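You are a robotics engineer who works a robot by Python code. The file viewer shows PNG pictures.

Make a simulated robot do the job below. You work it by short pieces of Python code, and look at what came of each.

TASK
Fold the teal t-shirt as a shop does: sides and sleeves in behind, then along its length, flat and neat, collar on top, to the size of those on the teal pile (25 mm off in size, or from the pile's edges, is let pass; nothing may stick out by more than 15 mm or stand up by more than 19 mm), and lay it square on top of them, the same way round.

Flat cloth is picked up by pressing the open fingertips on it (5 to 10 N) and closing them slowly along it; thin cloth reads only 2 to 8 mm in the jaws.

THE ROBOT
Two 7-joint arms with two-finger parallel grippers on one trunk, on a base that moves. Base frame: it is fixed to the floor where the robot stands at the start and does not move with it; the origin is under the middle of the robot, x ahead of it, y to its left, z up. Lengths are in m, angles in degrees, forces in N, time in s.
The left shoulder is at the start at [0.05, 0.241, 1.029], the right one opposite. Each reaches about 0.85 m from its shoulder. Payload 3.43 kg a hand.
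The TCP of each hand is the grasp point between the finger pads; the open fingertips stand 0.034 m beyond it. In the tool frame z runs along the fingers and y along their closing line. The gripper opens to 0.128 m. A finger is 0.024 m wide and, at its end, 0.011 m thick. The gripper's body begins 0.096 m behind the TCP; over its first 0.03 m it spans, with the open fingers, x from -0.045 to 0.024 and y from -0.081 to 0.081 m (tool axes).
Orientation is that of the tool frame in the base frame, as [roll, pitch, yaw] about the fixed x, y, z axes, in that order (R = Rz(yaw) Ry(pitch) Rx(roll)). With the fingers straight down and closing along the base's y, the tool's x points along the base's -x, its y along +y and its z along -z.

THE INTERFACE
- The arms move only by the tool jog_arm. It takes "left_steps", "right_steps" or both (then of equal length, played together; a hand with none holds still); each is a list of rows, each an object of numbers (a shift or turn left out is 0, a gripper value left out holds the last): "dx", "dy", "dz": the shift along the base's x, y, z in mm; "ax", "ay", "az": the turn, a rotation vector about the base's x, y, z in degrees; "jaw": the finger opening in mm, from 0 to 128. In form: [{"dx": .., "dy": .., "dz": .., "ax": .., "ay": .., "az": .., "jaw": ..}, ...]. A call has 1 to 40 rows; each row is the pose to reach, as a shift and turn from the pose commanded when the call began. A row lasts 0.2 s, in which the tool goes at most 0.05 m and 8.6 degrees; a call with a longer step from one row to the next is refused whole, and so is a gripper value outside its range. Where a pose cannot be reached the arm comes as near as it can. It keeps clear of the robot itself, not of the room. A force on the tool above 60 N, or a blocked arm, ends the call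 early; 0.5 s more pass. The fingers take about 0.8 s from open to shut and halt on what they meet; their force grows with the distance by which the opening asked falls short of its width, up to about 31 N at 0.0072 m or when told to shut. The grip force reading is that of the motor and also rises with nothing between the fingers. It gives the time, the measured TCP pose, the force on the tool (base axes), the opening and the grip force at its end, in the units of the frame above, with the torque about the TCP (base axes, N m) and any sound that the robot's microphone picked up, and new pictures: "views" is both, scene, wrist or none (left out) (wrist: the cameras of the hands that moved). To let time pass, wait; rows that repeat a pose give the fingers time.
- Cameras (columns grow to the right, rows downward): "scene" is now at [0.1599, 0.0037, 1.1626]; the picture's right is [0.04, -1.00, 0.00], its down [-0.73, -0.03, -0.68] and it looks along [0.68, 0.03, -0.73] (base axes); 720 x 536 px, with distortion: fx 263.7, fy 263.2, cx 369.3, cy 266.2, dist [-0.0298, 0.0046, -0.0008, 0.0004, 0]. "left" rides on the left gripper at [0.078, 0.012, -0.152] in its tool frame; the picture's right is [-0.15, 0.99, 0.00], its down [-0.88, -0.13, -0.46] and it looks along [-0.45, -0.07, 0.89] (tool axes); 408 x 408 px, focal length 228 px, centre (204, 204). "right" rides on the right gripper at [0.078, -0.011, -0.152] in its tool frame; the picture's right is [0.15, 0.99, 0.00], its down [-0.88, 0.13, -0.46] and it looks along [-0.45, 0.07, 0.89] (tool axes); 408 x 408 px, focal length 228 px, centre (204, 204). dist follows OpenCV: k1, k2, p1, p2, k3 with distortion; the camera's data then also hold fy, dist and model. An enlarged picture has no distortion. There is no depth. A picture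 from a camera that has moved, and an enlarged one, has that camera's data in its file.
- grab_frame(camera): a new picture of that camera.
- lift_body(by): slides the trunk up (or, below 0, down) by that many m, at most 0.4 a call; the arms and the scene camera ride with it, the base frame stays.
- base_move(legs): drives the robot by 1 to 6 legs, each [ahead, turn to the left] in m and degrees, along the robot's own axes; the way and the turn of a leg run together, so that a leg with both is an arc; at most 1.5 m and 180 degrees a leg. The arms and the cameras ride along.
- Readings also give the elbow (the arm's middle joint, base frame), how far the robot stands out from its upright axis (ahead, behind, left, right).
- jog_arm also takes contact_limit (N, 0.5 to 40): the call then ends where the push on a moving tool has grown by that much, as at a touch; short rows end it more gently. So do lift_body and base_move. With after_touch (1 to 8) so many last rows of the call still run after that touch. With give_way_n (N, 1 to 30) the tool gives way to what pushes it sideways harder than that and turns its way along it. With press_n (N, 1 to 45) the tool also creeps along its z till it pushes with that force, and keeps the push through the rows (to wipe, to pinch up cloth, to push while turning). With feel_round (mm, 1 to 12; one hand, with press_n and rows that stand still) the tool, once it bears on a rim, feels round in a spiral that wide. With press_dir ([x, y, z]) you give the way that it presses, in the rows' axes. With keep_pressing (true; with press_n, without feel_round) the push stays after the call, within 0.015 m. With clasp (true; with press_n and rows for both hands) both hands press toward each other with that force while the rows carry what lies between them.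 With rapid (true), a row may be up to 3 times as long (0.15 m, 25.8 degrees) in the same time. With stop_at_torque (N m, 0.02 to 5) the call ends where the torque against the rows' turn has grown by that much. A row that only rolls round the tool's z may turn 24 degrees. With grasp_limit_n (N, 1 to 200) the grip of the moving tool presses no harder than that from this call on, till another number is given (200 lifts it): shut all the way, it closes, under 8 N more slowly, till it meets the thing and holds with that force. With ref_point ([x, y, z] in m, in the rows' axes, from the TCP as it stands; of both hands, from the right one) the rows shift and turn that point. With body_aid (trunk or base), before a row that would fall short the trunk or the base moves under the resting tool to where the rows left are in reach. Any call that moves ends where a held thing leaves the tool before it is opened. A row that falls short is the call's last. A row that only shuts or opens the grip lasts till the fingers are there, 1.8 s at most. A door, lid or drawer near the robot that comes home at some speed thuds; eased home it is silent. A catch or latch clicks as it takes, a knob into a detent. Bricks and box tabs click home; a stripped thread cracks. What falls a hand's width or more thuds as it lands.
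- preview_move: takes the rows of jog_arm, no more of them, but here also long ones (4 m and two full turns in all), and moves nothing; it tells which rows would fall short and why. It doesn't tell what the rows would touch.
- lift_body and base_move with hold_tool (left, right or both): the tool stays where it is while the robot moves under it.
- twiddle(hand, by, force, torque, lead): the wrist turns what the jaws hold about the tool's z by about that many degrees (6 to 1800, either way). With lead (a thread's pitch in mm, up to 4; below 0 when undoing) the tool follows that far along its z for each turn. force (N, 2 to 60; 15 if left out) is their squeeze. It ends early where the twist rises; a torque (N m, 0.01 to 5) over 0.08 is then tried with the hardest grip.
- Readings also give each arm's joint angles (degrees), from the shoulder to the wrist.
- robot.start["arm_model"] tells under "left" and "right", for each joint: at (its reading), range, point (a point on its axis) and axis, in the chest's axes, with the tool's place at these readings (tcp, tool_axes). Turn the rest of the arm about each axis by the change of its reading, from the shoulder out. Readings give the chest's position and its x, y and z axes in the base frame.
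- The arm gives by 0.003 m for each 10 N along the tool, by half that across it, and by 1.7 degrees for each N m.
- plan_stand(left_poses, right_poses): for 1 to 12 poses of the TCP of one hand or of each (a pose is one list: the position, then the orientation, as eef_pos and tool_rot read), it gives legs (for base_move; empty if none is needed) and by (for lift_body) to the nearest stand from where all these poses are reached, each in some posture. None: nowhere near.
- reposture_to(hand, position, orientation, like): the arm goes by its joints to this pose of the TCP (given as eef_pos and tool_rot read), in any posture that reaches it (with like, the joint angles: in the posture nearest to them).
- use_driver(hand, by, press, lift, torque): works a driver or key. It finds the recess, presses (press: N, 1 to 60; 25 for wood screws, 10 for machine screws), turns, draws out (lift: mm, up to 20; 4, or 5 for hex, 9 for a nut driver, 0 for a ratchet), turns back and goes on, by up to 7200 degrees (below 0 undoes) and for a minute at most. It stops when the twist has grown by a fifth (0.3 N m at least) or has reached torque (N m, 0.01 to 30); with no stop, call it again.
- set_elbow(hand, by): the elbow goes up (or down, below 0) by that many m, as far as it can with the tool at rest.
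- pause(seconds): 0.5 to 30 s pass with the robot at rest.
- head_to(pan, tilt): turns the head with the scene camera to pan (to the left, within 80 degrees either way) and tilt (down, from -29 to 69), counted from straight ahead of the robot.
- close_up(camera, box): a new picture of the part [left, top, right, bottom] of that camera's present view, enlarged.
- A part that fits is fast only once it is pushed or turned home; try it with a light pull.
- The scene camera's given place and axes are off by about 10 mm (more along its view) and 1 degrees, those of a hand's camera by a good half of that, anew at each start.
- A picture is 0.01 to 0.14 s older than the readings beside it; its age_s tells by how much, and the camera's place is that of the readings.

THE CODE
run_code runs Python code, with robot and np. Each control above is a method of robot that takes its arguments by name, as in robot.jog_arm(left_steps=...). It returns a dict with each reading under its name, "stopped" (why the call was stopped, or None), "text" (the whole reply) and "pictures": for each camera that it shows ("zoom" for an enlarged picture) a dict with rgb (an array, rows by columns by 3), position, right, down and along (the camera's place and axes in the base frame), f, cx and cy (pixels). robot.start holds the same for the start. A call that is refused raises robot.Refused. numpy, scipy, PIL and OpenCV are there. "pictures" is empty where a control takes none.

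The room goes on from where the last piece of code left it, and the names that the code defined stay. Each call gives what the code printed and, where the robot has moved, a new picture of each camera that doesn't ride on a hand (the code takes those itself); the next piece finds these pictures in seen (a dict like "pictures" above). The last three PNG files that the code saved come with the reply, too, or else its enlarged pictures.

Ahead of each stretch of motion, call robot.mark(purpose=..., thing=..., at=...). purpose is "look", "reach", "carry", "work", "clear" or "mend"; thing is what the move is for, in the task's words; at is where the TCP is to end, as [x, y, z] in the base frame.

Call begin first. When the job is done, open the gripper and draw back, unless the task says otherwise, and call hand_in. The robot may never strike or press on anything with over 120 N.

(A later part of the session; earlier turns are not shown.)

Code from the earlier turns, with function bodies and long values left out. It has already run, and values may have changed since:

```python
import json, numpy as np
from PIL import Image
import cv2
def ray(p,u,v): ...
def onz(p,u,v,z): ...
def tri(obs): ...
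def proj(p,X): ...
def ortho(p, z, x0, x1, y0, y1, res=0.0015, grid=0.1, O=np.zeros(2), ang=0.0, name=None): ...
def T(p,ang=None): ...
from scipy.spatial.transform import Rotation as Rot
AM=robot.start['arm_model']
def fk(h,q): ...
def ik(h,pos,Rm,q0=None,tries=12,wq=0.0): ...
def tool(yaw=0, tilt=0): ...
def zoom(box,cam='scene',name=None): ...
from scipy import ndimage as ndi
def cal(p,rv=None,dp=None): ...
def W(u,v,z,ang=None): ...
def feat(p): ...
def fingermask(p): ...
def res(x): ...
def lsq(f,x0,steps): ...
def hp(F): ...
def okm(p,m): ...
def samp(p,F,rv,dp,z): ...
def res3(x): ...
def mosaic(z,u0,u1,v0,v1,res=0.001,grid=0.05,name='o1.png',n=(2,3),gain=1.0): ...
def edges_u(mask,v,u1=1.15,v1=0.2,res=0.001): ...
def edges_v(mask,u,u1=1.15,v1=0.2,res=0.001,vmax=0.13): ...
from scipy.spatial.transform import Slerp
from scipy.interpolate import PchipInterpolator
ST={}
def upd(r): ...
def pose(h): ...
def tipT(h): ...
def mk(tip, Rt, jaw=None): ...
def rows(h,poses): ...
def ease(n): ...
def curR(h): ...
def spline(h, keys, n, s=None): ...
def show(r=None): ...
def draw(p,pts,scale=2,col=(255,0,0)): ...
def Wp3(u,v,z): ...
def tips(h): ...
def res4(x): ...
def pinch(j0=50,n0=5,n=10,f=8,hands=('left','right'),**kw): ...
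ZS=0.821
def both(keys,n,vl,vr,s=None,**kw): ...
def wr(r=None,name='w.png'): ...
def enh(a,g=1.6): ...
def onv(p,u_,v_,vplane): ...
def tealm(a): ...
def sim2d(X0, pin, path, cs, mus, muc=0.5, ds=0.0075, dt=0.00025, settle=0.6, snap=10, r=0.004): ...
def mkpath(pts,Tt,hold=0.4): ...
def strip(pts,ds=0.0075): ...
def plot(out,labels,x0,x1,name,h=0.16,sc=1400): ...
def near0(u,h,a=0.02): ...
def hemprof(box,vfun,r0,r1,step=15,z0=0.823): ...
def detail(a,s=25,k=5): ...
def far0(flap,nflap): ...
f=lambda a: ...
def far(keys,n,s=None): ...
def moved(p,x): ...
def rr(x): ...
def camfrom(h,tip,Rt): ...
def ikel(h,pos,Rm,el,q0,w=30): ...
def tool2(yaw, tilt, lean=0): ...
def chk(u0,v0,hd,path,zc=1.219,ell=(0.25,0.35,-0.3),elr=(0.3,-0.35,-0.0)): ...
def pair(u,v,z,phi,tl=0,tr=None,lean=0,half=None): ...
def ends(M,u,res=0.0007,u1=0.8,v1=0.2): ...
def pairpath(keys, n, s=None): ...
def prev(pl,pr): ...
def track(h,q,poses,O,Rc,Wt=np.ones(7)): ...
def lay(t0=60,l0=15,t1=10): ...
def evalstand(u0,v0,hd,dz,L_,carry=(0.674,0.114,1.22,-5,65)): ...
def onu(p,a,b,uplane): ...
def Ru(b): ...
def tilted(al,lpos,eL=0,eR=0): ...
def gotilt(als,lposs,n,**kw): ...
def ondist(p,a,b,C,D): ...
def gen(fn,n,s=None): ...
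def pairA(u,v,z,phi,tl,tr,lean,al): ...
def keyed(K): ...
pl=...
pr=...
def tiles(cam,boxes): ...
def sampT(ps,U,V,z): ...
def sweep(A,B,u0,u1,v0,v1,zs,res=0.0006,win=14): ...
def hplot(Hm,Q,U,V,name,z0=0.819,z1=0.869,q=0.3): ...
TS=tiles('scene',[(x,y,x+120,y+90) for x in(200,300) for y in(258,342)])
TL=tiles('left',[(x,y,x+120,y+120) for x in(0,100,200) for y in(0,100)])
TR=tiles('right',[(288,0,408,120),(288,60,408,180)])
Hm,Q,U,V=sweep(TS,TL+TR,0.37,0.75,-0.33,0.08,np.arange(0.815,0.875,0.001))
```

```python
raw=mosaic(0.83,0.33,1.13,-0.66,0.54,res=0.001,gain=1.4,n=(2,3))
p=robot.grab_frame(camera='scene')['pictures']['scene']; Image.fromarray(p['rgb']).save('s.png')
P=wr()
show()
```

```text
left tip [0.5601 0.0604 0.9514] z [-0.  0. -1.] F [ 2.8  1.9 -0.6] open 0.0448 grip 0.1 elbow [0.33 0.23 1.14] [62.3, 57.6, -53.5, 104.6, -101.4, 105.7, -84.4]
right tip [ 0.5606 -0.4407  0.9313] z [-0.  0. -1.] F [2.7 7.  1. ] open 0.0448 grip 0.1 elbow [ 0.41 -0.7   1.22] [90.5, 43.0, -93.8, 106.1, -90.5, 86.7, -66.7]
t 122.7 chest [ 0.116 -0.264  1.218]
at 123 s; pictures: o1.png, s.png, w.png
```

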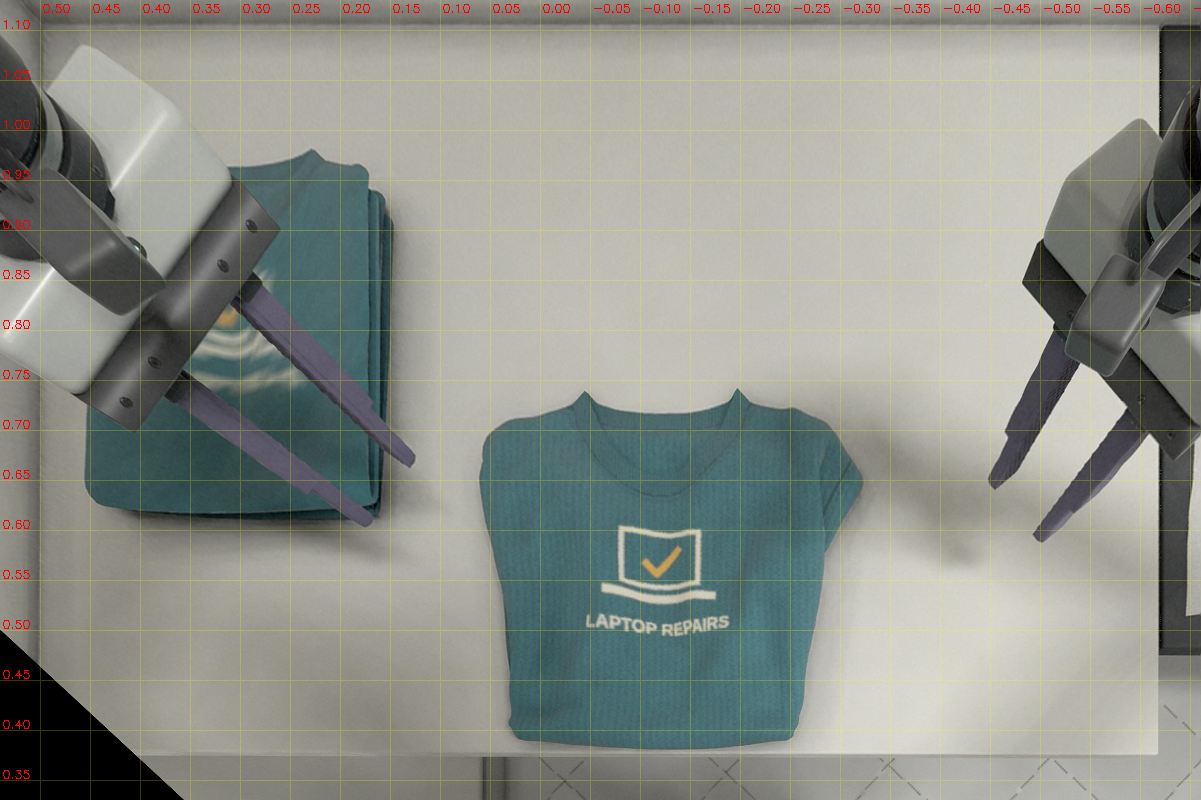

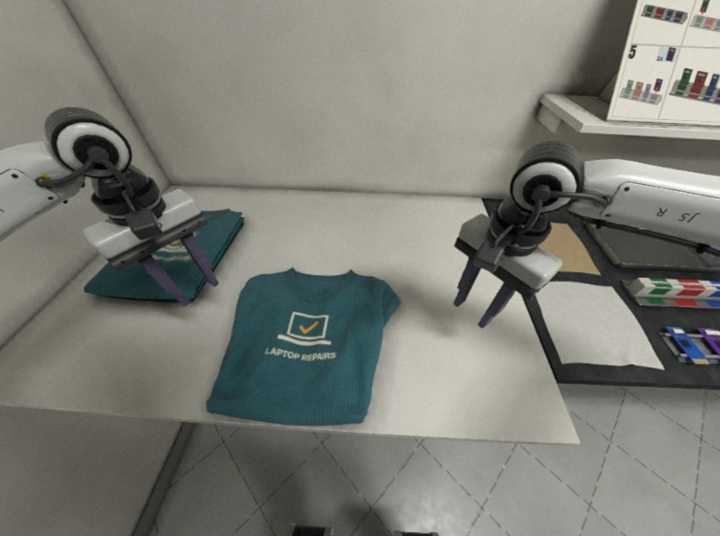

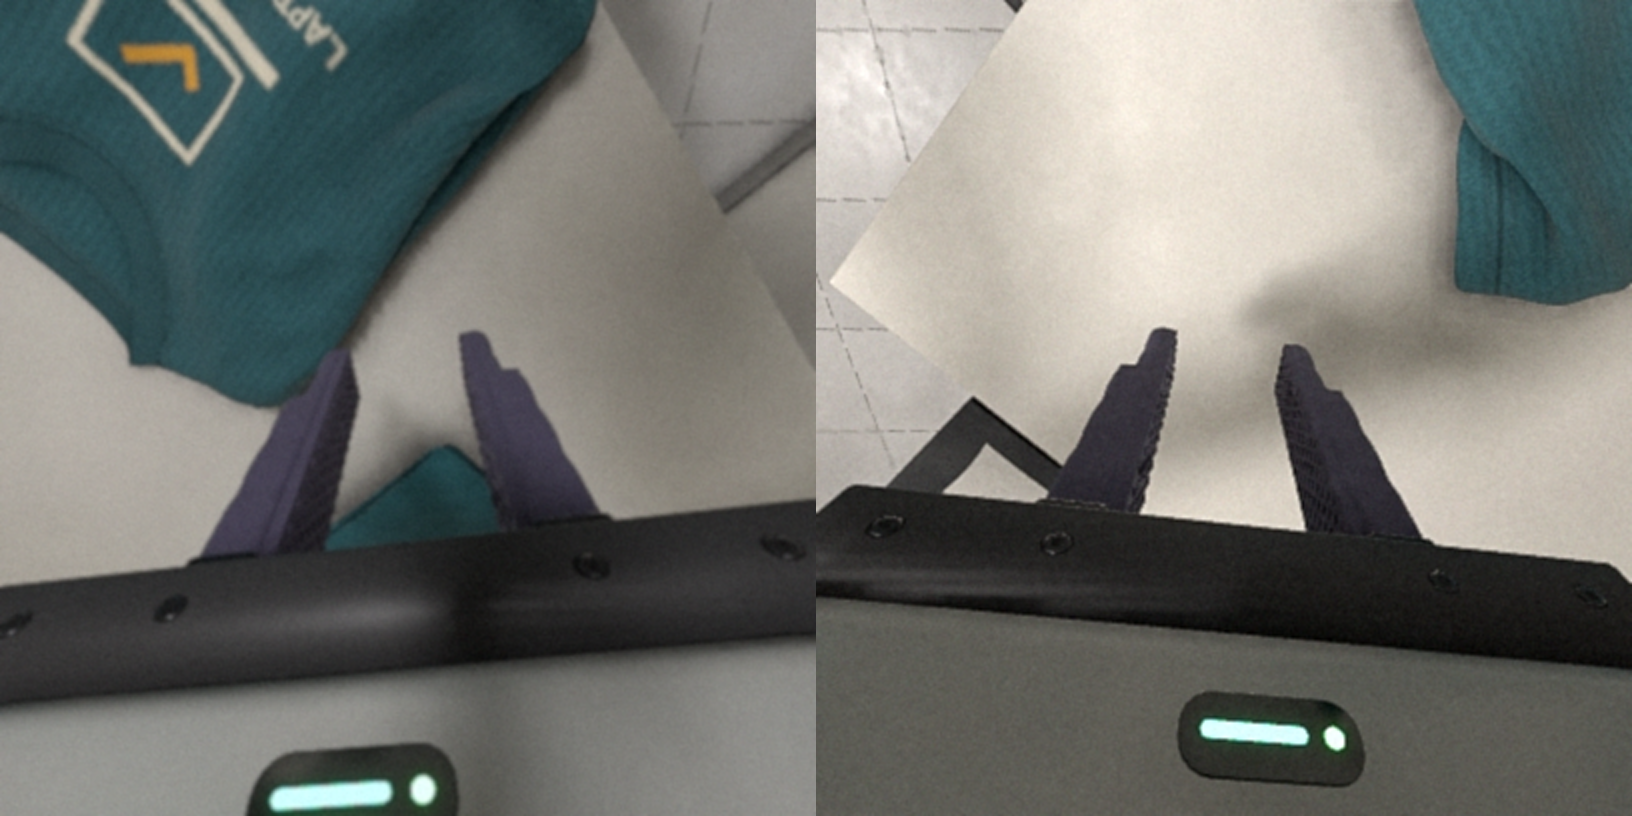

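```python
raw=mosaic(0.835,0.55,0.80,-0.38,0.10,res=0.0004,gain=1.5,n=(2,4),grid=0.02)
z=zoom([330,255,420,345],name='z1.png')
z=zoom([290,0,408,170],cam='right',name='z2.png')
import os,shutil
print(shutil.which('gcc'),shutil.which('cc'),os.cpu_count())
```

```text
None None 2
at 123 s; pictures: o1.png, z1.png, z2.png
```

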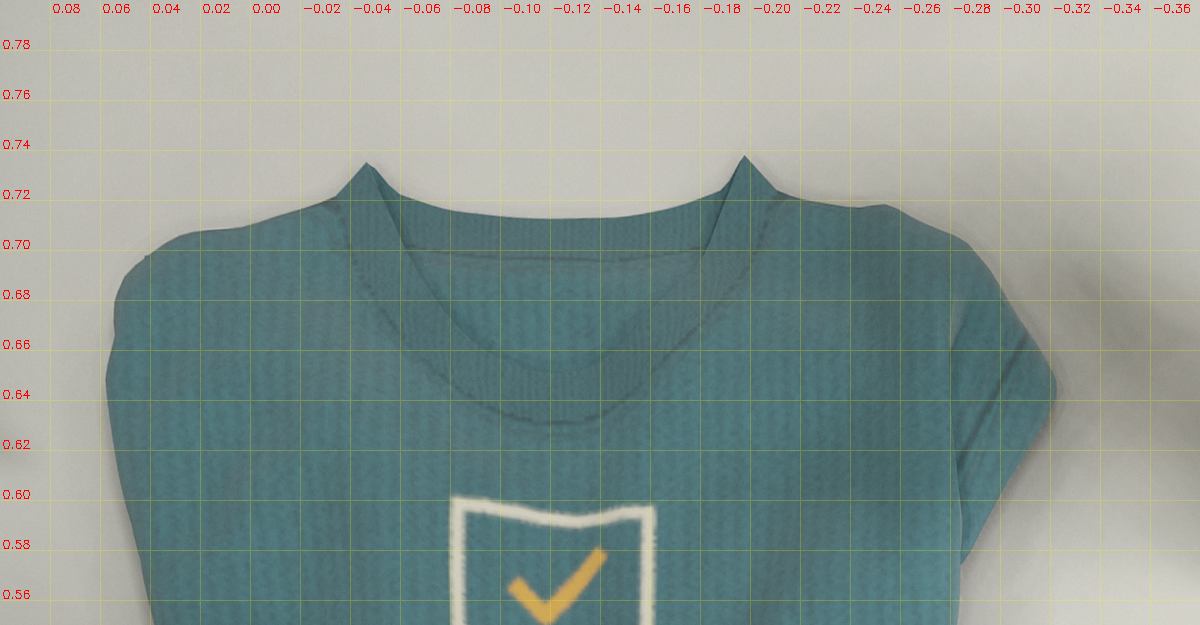

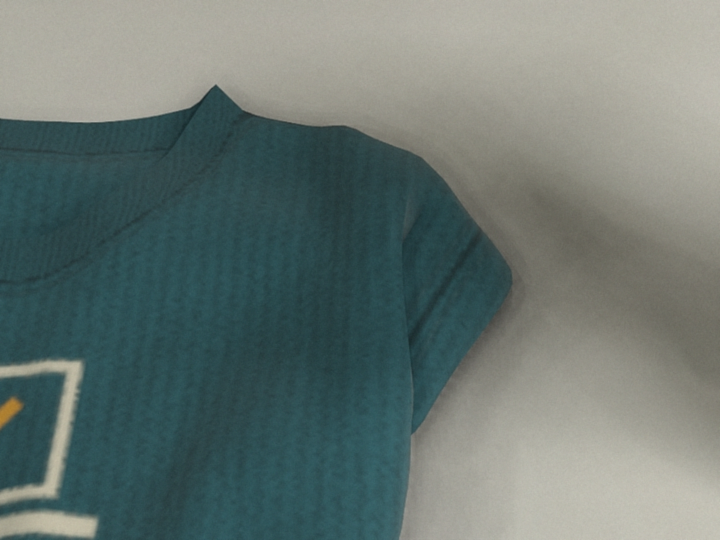

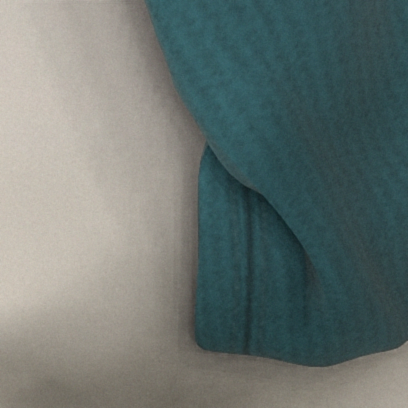

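```python
pr=spline('right',[(0.55,(0.64,-0.32,0.945),tool(-20,8),52),(1,(0.705,-0.215,0.905),tool(0,14),56)],9)
print(robot.preview_move(right_steps=rows('right',pr))['text'])
robot.mark(purpose='mend',thing='teal t-shirt',at=[float(x) for x in pr[-1][0]])
s0=cal(zoom([330,255,420,345]))
r=robot.jog_arm(right_steps=rows('right',pr),views='wrist'); show(r)
pw=r['pictures']['right']; Image.fromarray(draw(pw,[],2)).save('w.png'); Image.fromarray(s0['rgb']).save('z1.png')
```

```text
every row is in reach
stopped: None
left tip [0.5601 0.0603 0.9514] z [-0.  0. -1.] F [ 2.1  1.9 -1.7] open 0.0448 grip 0.0 elbow [0.33 0.23 1.14] [62.3, 57.6, -53.5, 104.6, -101.4, 105.7, -84.4]
right tip [ 0.7047 -0.2148  0.905 ] z [ 0.25 -0.   -0.97] F [-1.   3.  -0.5] open 0.0556 grip 0.1 elbow [ 0.48 -0.47  1.2 ] [87.3, -3.2, -96.6, 57.2, -101.6, 76.5, -116.5]
t 125.4 chest [ 0.116 -0.264  1.218]
at 125 s; pictures: scene, w.png, z1.png
```

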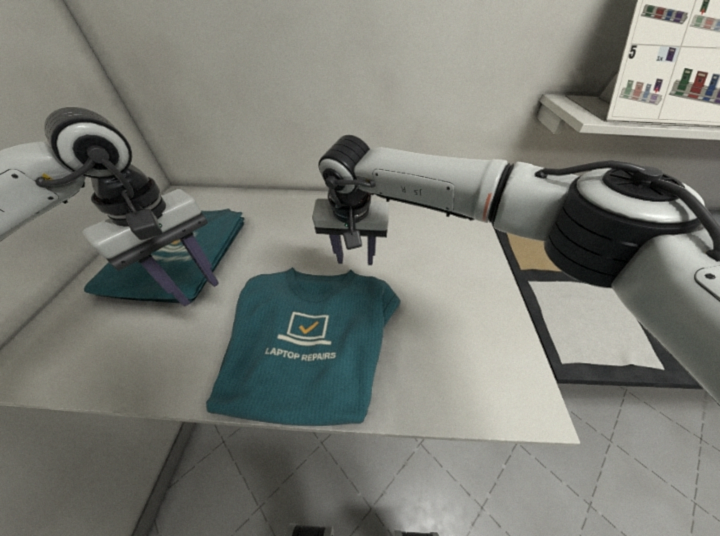

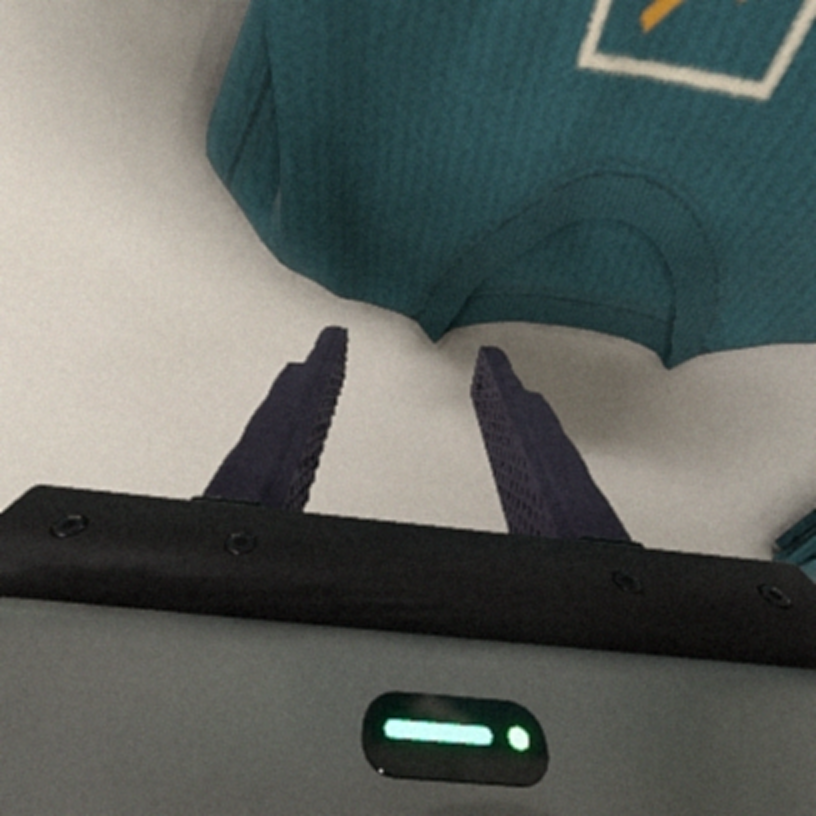

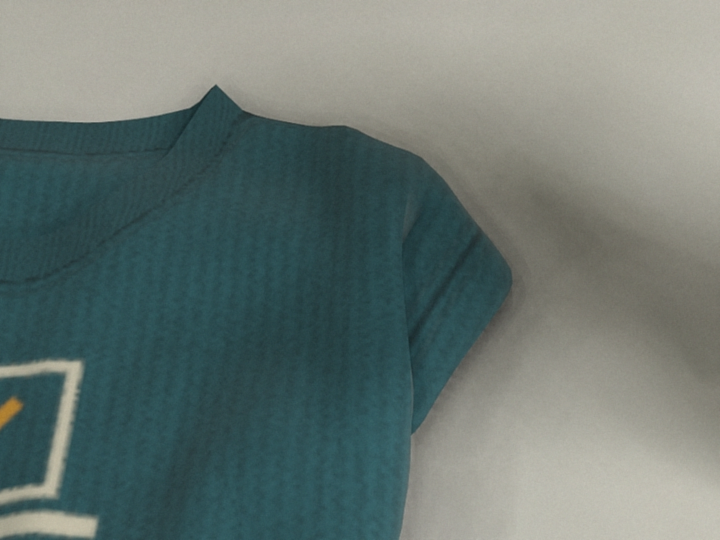

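```python
for nm,a,b in [('tip',(217,85),(437,344)),('base',(243,112),(415,319)),('k1',(346,126),(340,297)),('k2',(420,156),(281,263)),('corner',(512,278),(207,148)),('neckseam',(170,149),(472,295))]:
    X,e=tri([(s0,a[0],a[1]),(pw,b[0]/2-.25,b[1]/2-.25)]); print(nm,T(X).round(3),e)
z=zoom([130,100,290,220],cam='right',name='z2.png')
```

```text
tip [ 0.719 -0.2    0.856] [0.0006, 0.0006]
base [ 0.707 -0.213  0.853] [0.0005, 0.0005]
k1 [ 0.7   -0.254  0.855] [0.0009, 0.0009]
k2 [ 0.688 -0.284  0.853] [0.0012, 0.0012]
corner [ 0.647 -0.322  0.83 ] [0.0011, 0.0011]
neckseam [ 0.695 -0.184  0.842] [0.0008, 0.0008]
at 125 s; pictures: z2.png
```

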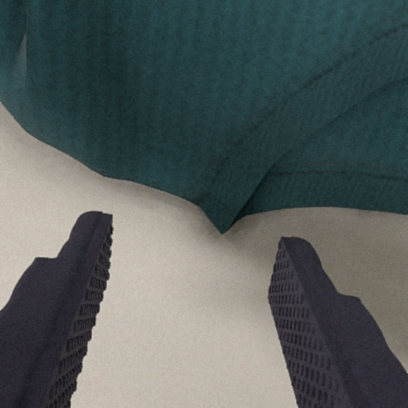

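```python
pr=spline('right',[(1,(0.702,-0.211,0.835),tool(0,14),56)],5)
pr+= [mk((0.702,-0.211,0.835),tool(0,14),j) for j in (56,46,36,26,16,0,0,0)]
robot.mark(purpose='mend',thing='teal t-shirt',at=[float(x) for x in pr[-1][0]])
r=robot.jog_arm(right_steps=rows('right',pr),views='wrist'); show(r)
z=zoom([130,100,290,220],cam='right',name='z2.png')
z=zoom([310,235,400,325],name='z1.png')
```

```text
stopped: None
left tip [0.5601 0.0603 0.9514] z [-0.  0. -1.] F [ 1.7  1.7 -1.5] open 0.0448 grip 0.0 elbow [0.33 0.23 1.14] [62.3, 57.6, -53.5, 104.6, -101.4, 105.7, -84.4]
right tip [ 0.7024 -0.2104  0.8349] z [ 0.24  0.   -0.97] F [ 0.6  1.9 -0.1] open 0.0021 grip 30.8 elbow [ 0.47 -0.45  1.16] [80.5, -6.1, -99.9, 51.2, -104.4, 70.3, -118.0]
t 130.0 chest [ 0.116 -0.264  1.218]
at 130 s; pictures: scene, z2.png, z1.png
```

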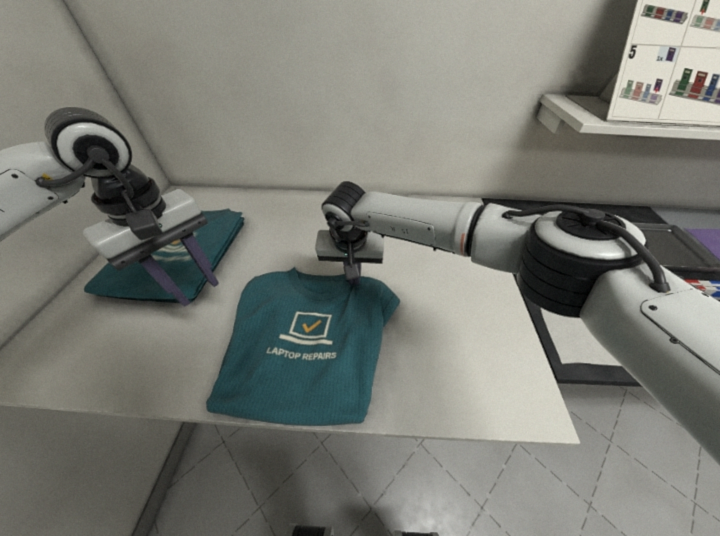

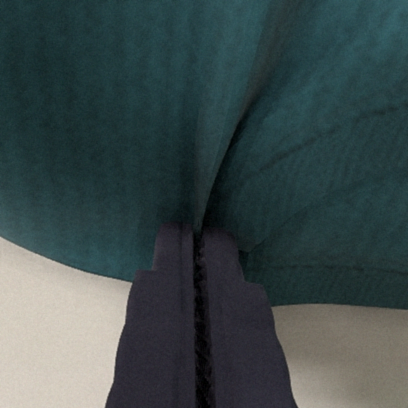

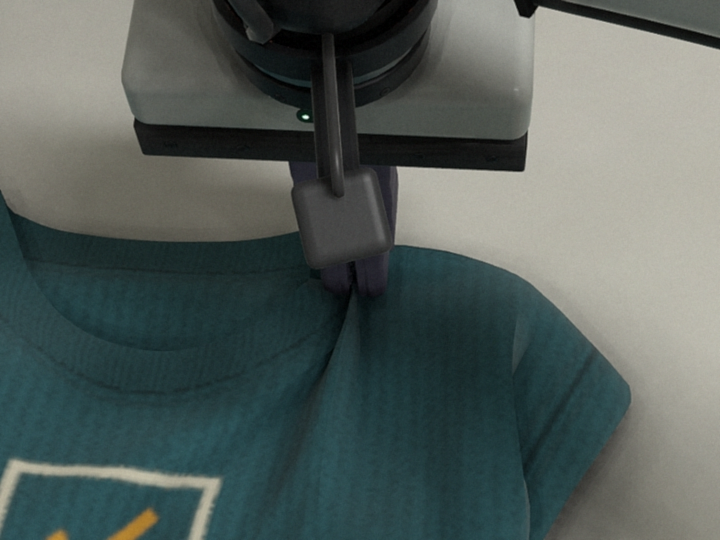

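```python
def chest():
    O=np.array(ST['chest position']); k=[x for x in ST if x.startswith('chest')]; return O,k
print(chest(), {k:ST[k] for k in ST if k.startswith('chest')})
pr=spline('right',[(0.3,(0.675,-0.235,0.93),tool(-8,14),None),(0.65,(0.585,-0.33,1.0),tool(-28,10),None),(1,(0.49,-0.43,1.03),tool(-50,5),None)],14)
print(robot.preview_move(right_steps=rows('right',pr))['text'])
Rc=Rot.from_euler('z',25.5,degrees=True).as_matrix()
for o in track('right',ST['right_joint angles'],pr,np.array(ST['chest position']),Rc)[::3]: print(o[0].round(0),o[1].round(2),round(o[2],4))
```

```text
(array([ 0.217 , -0.1902,  1.2184]), ['chest position', 'chest axes']) {'chest position': [0.217, -0.1902, 1.2184], 'chest axes': [[0.9031, 0.4295, 0.0], [-0.4295, 0.9031, 0.0], [0.0, 0.0, 1.0]]}
every row is in reach
[  82.   -5.  -99.   54. -104.   72. -116.] [ 0.47 -0.46  1.17] 0.0
[  89.    2.  -96.   68. -102.   78. -105.] [ 0.48 -0.49  1.21] 0.0
[ 95.  16. -92.  89. -97.  86. -86.] [ 0.47 -0.57  1.24] 0.0
[ 98.  32. -88. 110. -90.  92. -67.] [ 0.44 -0.65  1.26] 0.0
[100.  45. -85. 122. -83.  95. -54.] [ 0.4  -0.71  1.26] 0.0
at 130 s; pictures: scene
```

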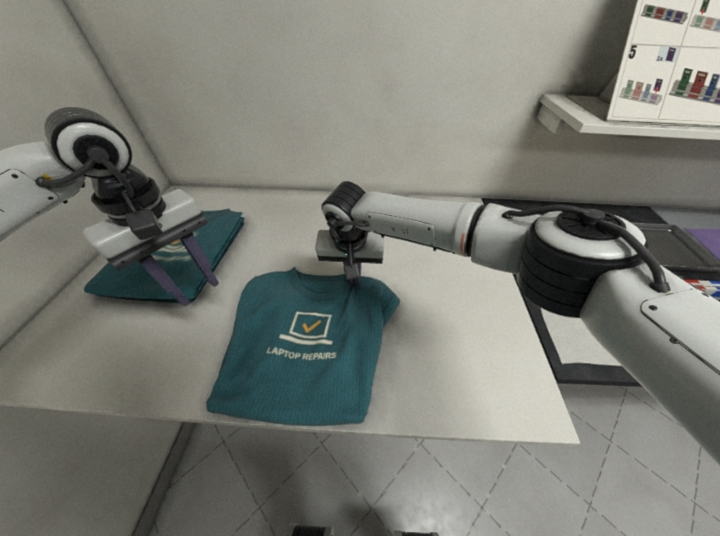

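```python
robot.mark(purpose='mend',thing='teal t-shirt',at=[float(x) for x in pr[-1][0]])
r=robot.jog_arm(right_steps=rows('right',pr),views='wrist'); show(r)
z=zoom([200,230,500,455],name='z1.png'); P=wr()
```

```text
stopped: None
left tip [0.56   0.0602 0.9515] z [-0.  0. -1.] F [ 2.3  1.2 -2.2] open 0.0448 grip 0.2 elbow [0.33 0.23 1.15] [62.2, 57.7, -53.5, 104.6, -101.4, 105.6, -84.4]
right tip [ 0.4895 -0.43    1.0303] z [ 0.09  0.   -1.  ] F [ 1.8  6.5 -0.6] open 0.0021 grip 30.8 elbow [ 0.39 -0.72  1.26] [100.9, 47.7, -85.4, 125.2, -81.7, 94.9, -51.5]
t 133.2 chest [ 0.116 -0.264  1.219]
at 134 s; pictures: scene, z1.png, w.png
```

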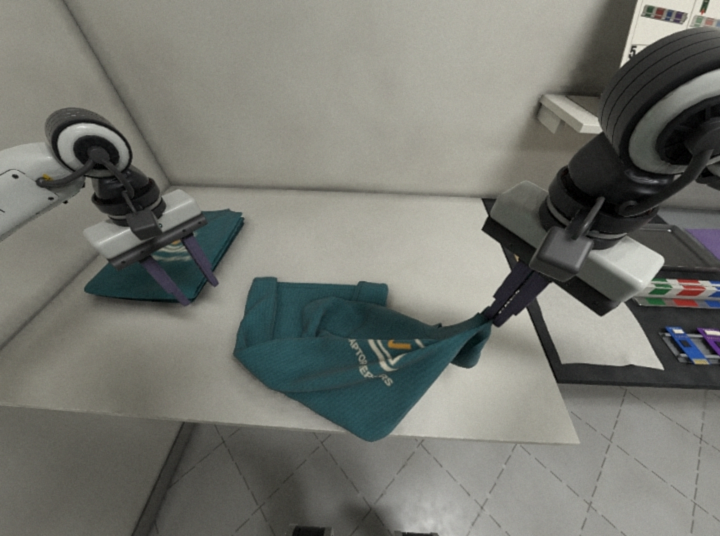

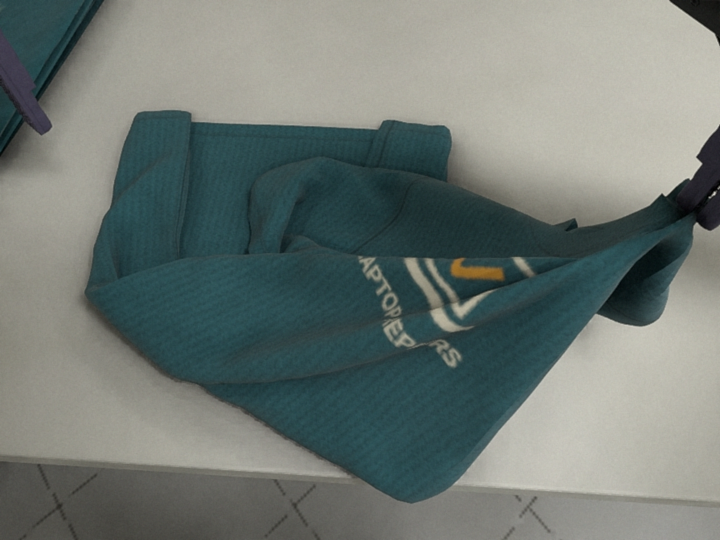

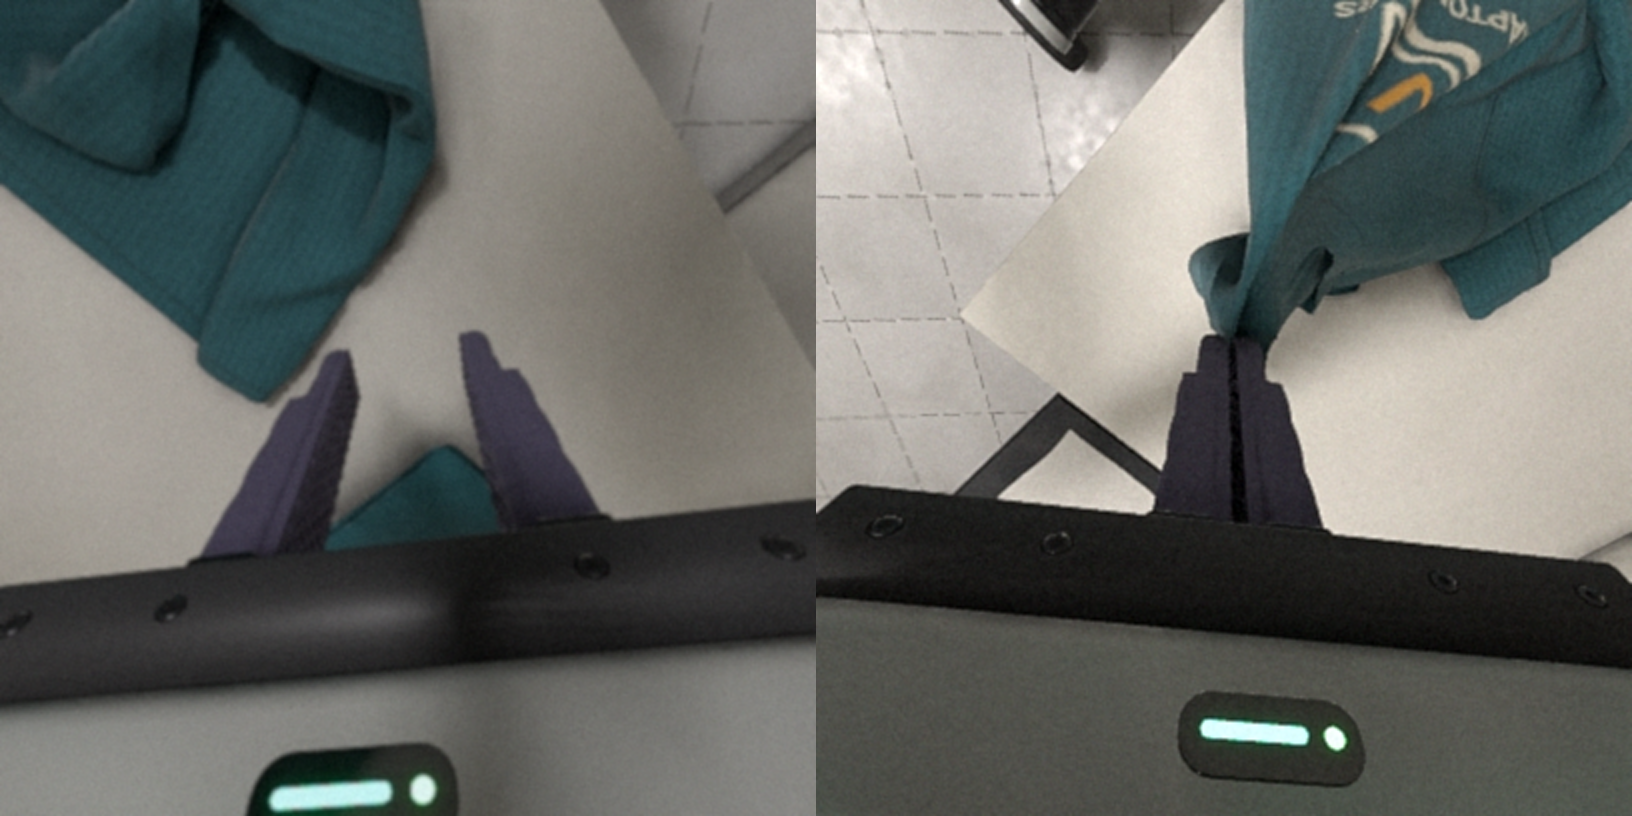

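```python
raw=mosaic(0.826,0.45,0.76,-0.36,0.12,res=0.0004,gain=1.6,n=(2,4),grid=0.02)
z=zoom([60,40,250,230],cam='left',name='z1.png')
z=zoom([270,60,408,198],cam='right',name='z2.png')
```

```text
at 134 s; pictures: o1.png, z1.png, z2.png
```

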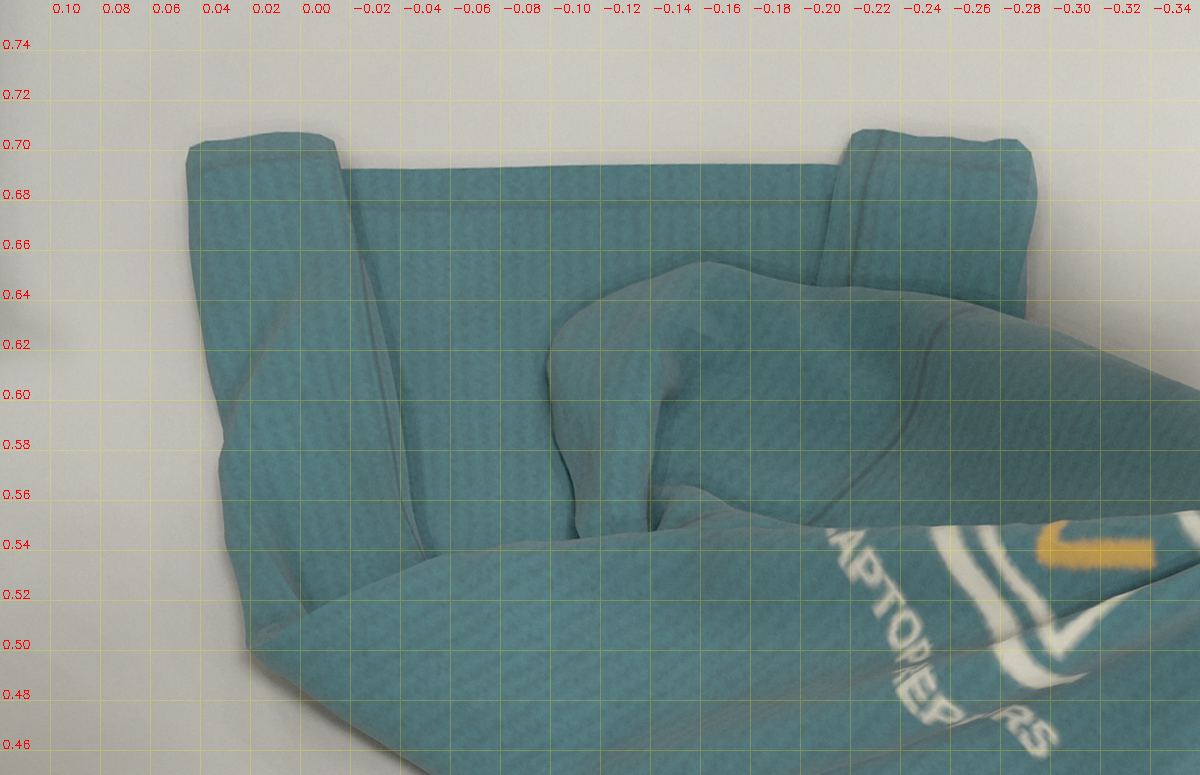

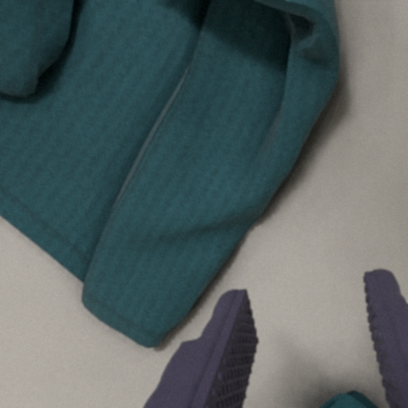

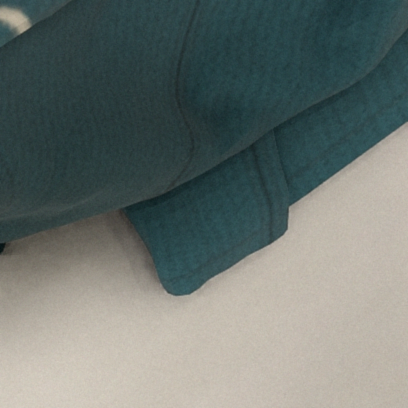

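```python
Rc=np.array(ST['chest axes']).T; O=np.array(ST['chest position'])
def trk(h,poses,q=None,every=4,pr_=True):
    o=track(h,ST[h+'_joint angles'] if q is None else q,poses,np.array(ST['chest position']),np.array(ST['chest axes']).T)
    if pr_:
        for x in o[every-1::every]+[o[-1]]: print(' ',h,x[0].round(0),x[1].round(2),round(x[2],4))
    return o[-1][0]
def path(keys,n,s=None,lin=False):
    # keys: (t,tip,R,jaw) from t=0
    ts=[k[0] for k in keys]; P=np.array([k[1] for k in keys],float)
    sl=Slerp(ts,Rot.from_matrix([k[2] for k in keys])); pc=PchipInterpolator(ts,P)
    out=[]
    for t in (ease(n) if s is None else s):
        t=min(t,ts[-1]); j=None if keys[-1][3] is None else float(np.interp(t,ts,[k[3] for k in keys]))
        p=np.array([np.interp(t,ts,P[:,i]) for i in range(3)]) if lin else pc(t)
        out.append(mk(p,sl(t).as_matrix(),j))
    return out
pl=spline('left',[(0.45,(0.66,-0.12,0.93),tool(25,2),54),(0.8,(0.68,-0.262,0.885),tool(3,2),56),(1,(0.677,-0.273,0.826),tool(0,2),56)],14)
print(robot.preview_move(left_steps=rows('left',pl))['text']); ql=trk('left',pl)
print(AM['left']['range'])
upL=path([(0,(0.677,-0.273,0.826),tool(0,2),None),(0.3,(0.67,-0.17,1.02),tool(35,15),None),(0.65,(0.76,0.02,1.22),tool(75,48),None),(1,(0.94,0.085,1.33),tool(90,75),None)],24)
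upR=path([(0,tipT('right'),curR('right'),None),(0.3,(0.57,-0.47,1.10),tool(-62,18),None),(0.65,(0.75,-0.55,1.24),tool(-82,48),None),(1,(0.94,-0.575,1.33),tool(-90,75),None)],24)
ql=trk('left',upL,ql); qr=trk('right',upR)
def dn(v,sg): return path([(0,(0.94,v,1.33),tool(sg*90,75),None),(0.5,(0.68,v,1.08),tool(sg*90,40),None),(1,(0.42,v,0.835),tool(sg*90,0),None)],24)
trk('left',dn(0.09,1),ql); trk('right',dn(-0.575,-1),qr)
```

```text
every row is in reach
  left [  69.   38.  -60.   91. -108.  106.  -96.] [0.4  0.16 1.14] 0.0
  left [  73.   13.  -68.   69. -113.   99. -113.] [0.46 0.03 1.14] 0.0
  left [  72.   -3.  -73.   50. -116.   90. -129.] [ 0.46 -0.05  1.13] 0.0
  left [  70.   -4.  -75.   47. -118.   86. -132.] [ 0.46 -0.06  1.12] 0.0
[[-66.0, 170.0], [-23.0, 147.0], [-147.0, 147.0], [2.0, 144.0], [-164.0, 164.0], [-115.0, 115.0], [-172.0, 172.0]]
  left [  72.    8.  -70.   71. -118.   95. -110.] [0.46 0.01 1.13] 0.0
  left [  78.   20.  -62.   88. -117.  106.  -87.] [0.46 0.07 1.17] 0.0
  left [  81.   38.  -49.  101. -119.  103.  -76.] [0.42 0.16 1.19] 0.0
  left [  83.   43.  -42.   93. -128.   91.  -71.] [0.4  0.18 1.2 ] 0.0
  left [  85.   39.  -40.   76. -135.   72.  -75.] [0.41 0.16 1.21] 0.0
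  left [  88.   30.  -40.   57. -140.   54.  -77.] [0.44 0.12 1.22] 0.0
  left [  88.   30.  -40.   57. -140.   54.  -77.] [0.44 0.12 1.22] 0.0
  right [103.  50. -84. 124. -84.  95. -50.] [ 0.38 -0.73  1.27] 0.0
  right [107.  52. -82. 118. -87.  96. -51.] [ 0.37 -0.74  1.28] 0.0
  right [110.  56. -80. 109. -98.  89. -54.] [ 0.35 -0.75  1.29] 0.0
  right [ 109.   52.  -79.   93. -111.   76.  -55.] [ 0.36 -0.74  1.29] 0.0
  right [ 106.   45.  -78.   76. -120.   59.  -57.] [ 0.39 -0.71  1.29] 0.0
  right [ 104.   37.  -78.   61. -126.   45.  -56.] [ 0.42 -0.67  1.28] 0.0
  right [ 104.   37.  -78.   61. -126.   45.  -56.] [ 0.42 -0.67  1.28] 0.0
  left [  80.   40.  -39.   76. -137.   67.  -70.] [0.41 0.17 1.19] 0.0
  left [  69.   51.  -37.   97. -129.   80.  -62.] [0.36 0.21 1.16] 0.0
  left [  56.   64.  -35.  114. -119.   86.  -54.] [0.29 0.25 1.15] 0.0
  left [  43.   75.  -37.  124. -111.   85.  -48.] [0.24 0.27 1.16] 0.0
  left [  33.   81.  -42.  128. -108.   81.  -46.] [0.21 0.28 1.18] 0.0
  left [  26.   82.  -48.  128. -109.   78.  -45.] [0.2  0.28 1.17] 0.0
  left [  26.   82.  -48.  128. -109.   78.  -45.] [0.2  0.28 1.17] 0.0
  right [ 102.   47.  -79.   80. -124.   56.  -50.] [ 0.39 -0.72  1.27] 0.0
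  right [ 100.   59.  -81.  100. -119.   66.  -44.] [ 0.34 -0.76  1.25] 0.0
  right [  96.   69.  -83.  117. -113.   73.  -39.] [ 0.3  -0.79  1.23] 0.0
  right [  90.   76.  -88.  128. -108.   77.  -36.] [ 0.27 -0.8   1.22] 0.0
  right [  82.   79.  -95.  132. -108.   76.  -34.] [ 0.25 -0.8   1.21] 0.0
  right [  76.   79. -101.  132. -109.   74.  -33.] [ 0.25 -0.8   1.2 ] 0.0
  right [  76.   79. -101.  132. -109.   74.  -33.] [ 0.25 -0.8   1.2 ] 0.0
at 134 s; pictures: scene
```

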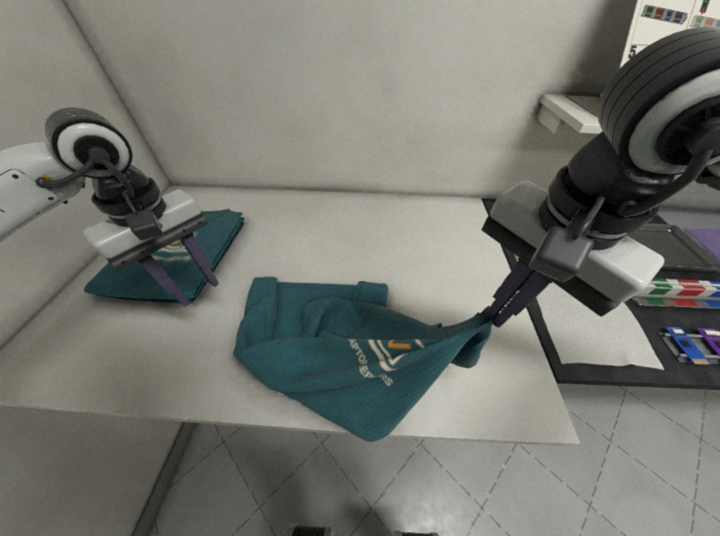

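```python
robot.mark(purpose='mend',thing='teal t-shirt',at=[float(x) for x in pl[-1][0]])
r=robot.jog_arm(left_steps=rows('left',pl)); show(r)
def pinch2(j0,hands,f=8,n0=3,last=12,n=6,**kw):
    rw=[dict(jaw=j0)]*n0+[dict(jaw=float(j)) for j in np.linspace(j0,last,n+1)[1:]]+[dict(jaw=0)]*3
    return robot.jog_arm(**{h+'_steps':rw for h in hands},press_n=f,**kw)
z=zoom([130,100,290,220],cam='left',name='z1.png')
r=pinch2(56,['left'],last=16); show(r)
z=zoom([130,100,290,220],cam='left',name='z2.png')
```

```text
stopped: None
left tip [ 0.6772 -0.2728  0.826 ] z [ 0.03  0.   -1.  ] F [ 1.4  0.8 -1.5] open 0.0567 grip 0.1 elbow [ 0.46 -0.06  1.12] [72.0, -3.5, -80.0, 47.1, -112.2, 84.4, -130.4]
right tip [ 0.49   -0.4303  1.0302] z [ 0.09  0.   -1.  ] F [ 2.4  6.1 -1.6] open 0.0021 grip 31.4 elbow [ 0.39 -0.72  1.26] [101.1, 47.7, -85.3, 125.0, -81.5, 95.1, -51.7]
t 137.1 chest [ 0.116 -0.264  1.218]
stopped: None
left tip [ 0.6781 -0.2726  0.8232] z [ 0.03 -0.   -1.  ] F [-0.3  2.   8.2] open 0.0084 grip 6.9 elbow [ 0.46 -0.06  1.12] [71.8, -3.9, -80.1, 46.0, -112.1, 83.8, -131.4]
right tip [ 0.4892 -0.4303  1.0306] z [ 0.09  0.   -1.  ] F [ 3.2  5.8 -0.7] open 0.0021 grip 31.0 elbow [ 0.39 -0.72  1.26] [101.1, 47.7, -85.3, 125.0, -81.5, 95.1, -51.7]
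t 145.2 chest [ 0.115 -0.264  1.218]
at 145 s; pictures: scene, z1.png, z2.png
```

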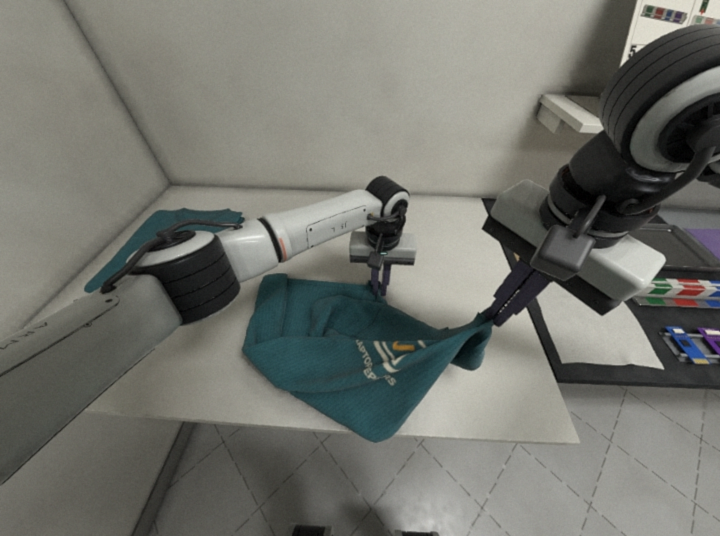

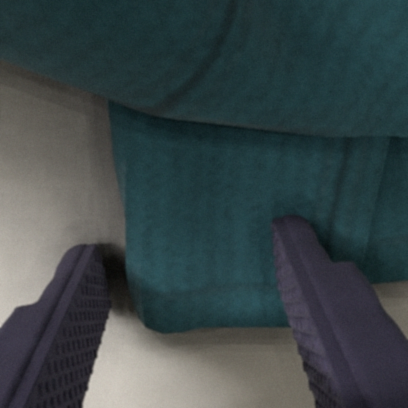

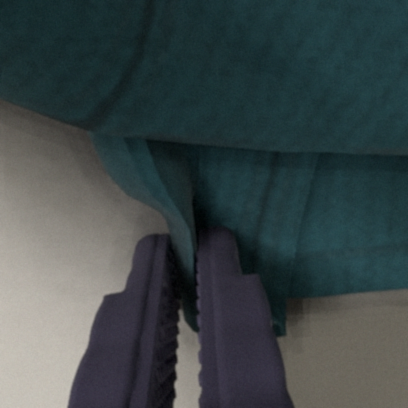

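```python
r=robot.jog_arm(left_steps=[dict(jaw=0),dict(jaw=0,dz=1)]); show(r)
upL=spline('left',[(0.3,(0.67,-0.17,1.02),tool(35,15),None),(0.65,(0.76,0.015,1.23),tool(75,48),None),(1,(0.93,0.082,1.335),tool(90,75),None)],30)
upR=spline('right',[(0.3,(0.57,-0.47,1.11),tool(-62,18),None),(0.65,(0.75,-0.55,1.25),tool(-82,48),None),(1,(0.93,-0.572,1.335),tool(-90,75),None)],30)
ok=prev(upL,upR)
if ok and ST['left_grip_force']>25 and ST['left_opening']>0.0015:
    robot.mark(purpose='mend',thing='teal t-shirt',at=[float(x) for x in upL[-1][0]])
    r=robot.jog_arm(left_steps=rows('left',upL),right_steps=rows('right',upR)); show(r); P=wr()
```

```text
stopped: None
left tip [ 0.6779 -0.2728  0.8233] z [ 0.04 -0.   -1.  ] F [0.5 1.  6.6] open 0.008 grip 6.2 elbow [ 0.46 -0.06  1.12] [71.8, -3.6, -80.2, 46.6, -112.1, 83.8, -131.1]
right tip [ 0.4896 -0.4304  1.0304] z [ 0.09  0.   -1.  ] F [ 3.5  5.8 -0.8] open 0.0021 grip 30.9 elbow [ 0.39 -0.72  1.26] [101.1, 47.7, -85.3, 125.0, -81.5, 95.1, -51.7]
t 145.6 chest [ 0.116 -0.264  1.218]
every row is in reach
max step 0.038 6.1
at 146 s; pictures: scene
```

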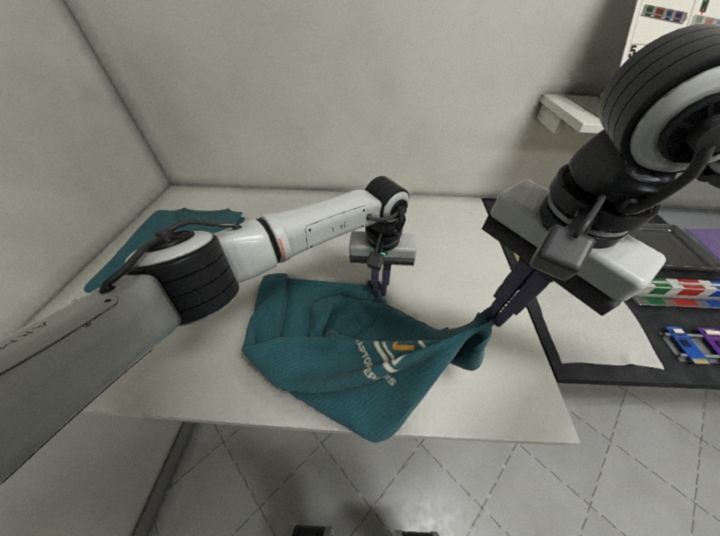

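```python
print(r['text'])
z=zoom([170,130,240,200],cam='left',name='z2.png')
z=zoom([355,265,405,310],name='z1.png')
```

```text
time: 145.6
left_eef_pos: [0.7285, 0.0387, 0.8573]
left_tool_rot: [-179.9, 2.1, -155.2]
left_force: [0.0, 1.1, 6.6]
left_moment: [0.29, 0.11, -0.06]
left_opening: 0.008
left_grip_force: 6.2
left_joint angles: [71.8, -3.6, -80.2, 46.6, -112.1, 83.8, -131.1]
left_elbow: [0.441, 0.14, 1.125]
right_eef_pos: [0.6228, -0.1846, 1.0643]
right_tool_rot: [176.0, 3.3, 154.9]
right_force: [0.7, 6.7, -0.8]
right_moment: [-1.24, 0.14, 0.09]
right_opening: 0.0021
right_grip_force: 30.9
right_joint angles: [101.1, 47.7, -85.3, 125.0, -81.5, 95.1, -51.7]
right_elbow: [0.656, -0.487, 1.262]
left joints allow a turn about the tool's z of: [40.0, -310.0]
trunk travel left (down, up): [-0.39, 0.011]
robot x, y, heading: [0.2174, -0.1888, 25.5]
stands out: [0.6, 0.28, 0.3, 0.52]
chest position: [0.2165, -0.1904, 1.2175]
chest axes: [[0.9031, 0.4294, 0.0006], [-0.4294, 0.9031, -0.0001], [-0.0006, -0.0002, 1.0]]
head pan, tilt: [2.4, 47.0]
at 146 s; pictures: z2.png, z1.png
```

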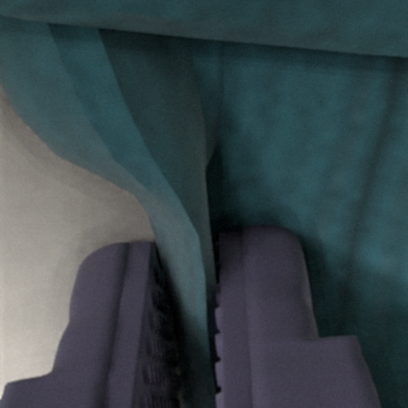

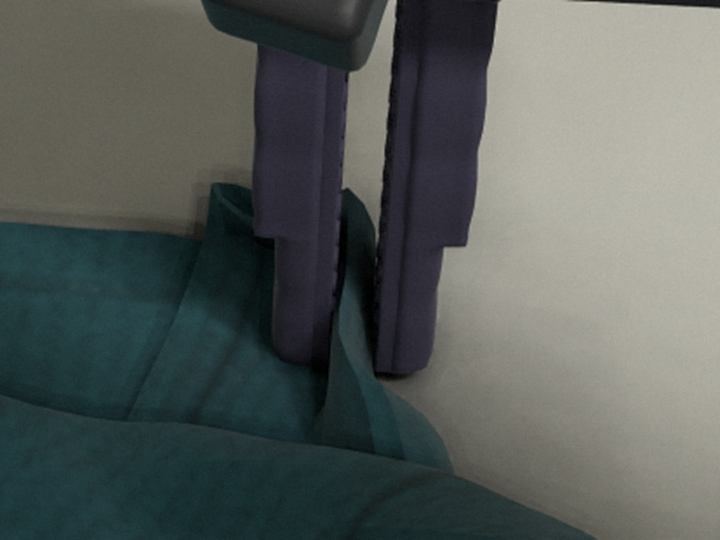

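```python
r=robot.jog_arm(left_steps=[dict(jaw=4,dz=1.5),dict(jaw=4,dz=3),dict(jaw=0,dz=3),dict(jaw=0,dz=3)]); show(r)
z=zoom([170,130,240,200],cam='left',name='z2.png')
```

```text
stopped: None
left tip [ 0.6777 -0.2739  0.8238] z [ 0.03 -0.   -1.  ] F [0.8 0.4 0.4] open 0.0042 grip 30.7 elbow [ 0.46 -0.06  1.12] [71.9, -4.0, -80.1, 45.9, -111.9, 84.0, -131.5]
right tip [ 0.4898 -0.4305  1.0305] z [ 0.09  0.   -1.  ] F [ 3.6  5.7 -0.4] open 0.0021 grip 31.0 elbow [ 0.39 -0.72  1.26] [101.1, 47.7, -85.3, 124.9, -81.4, 95.1, -51.7]
t 146.8 chest [ 0.116 -0.264  1.218]
at 147 s; pictures: scene, z2.png
```

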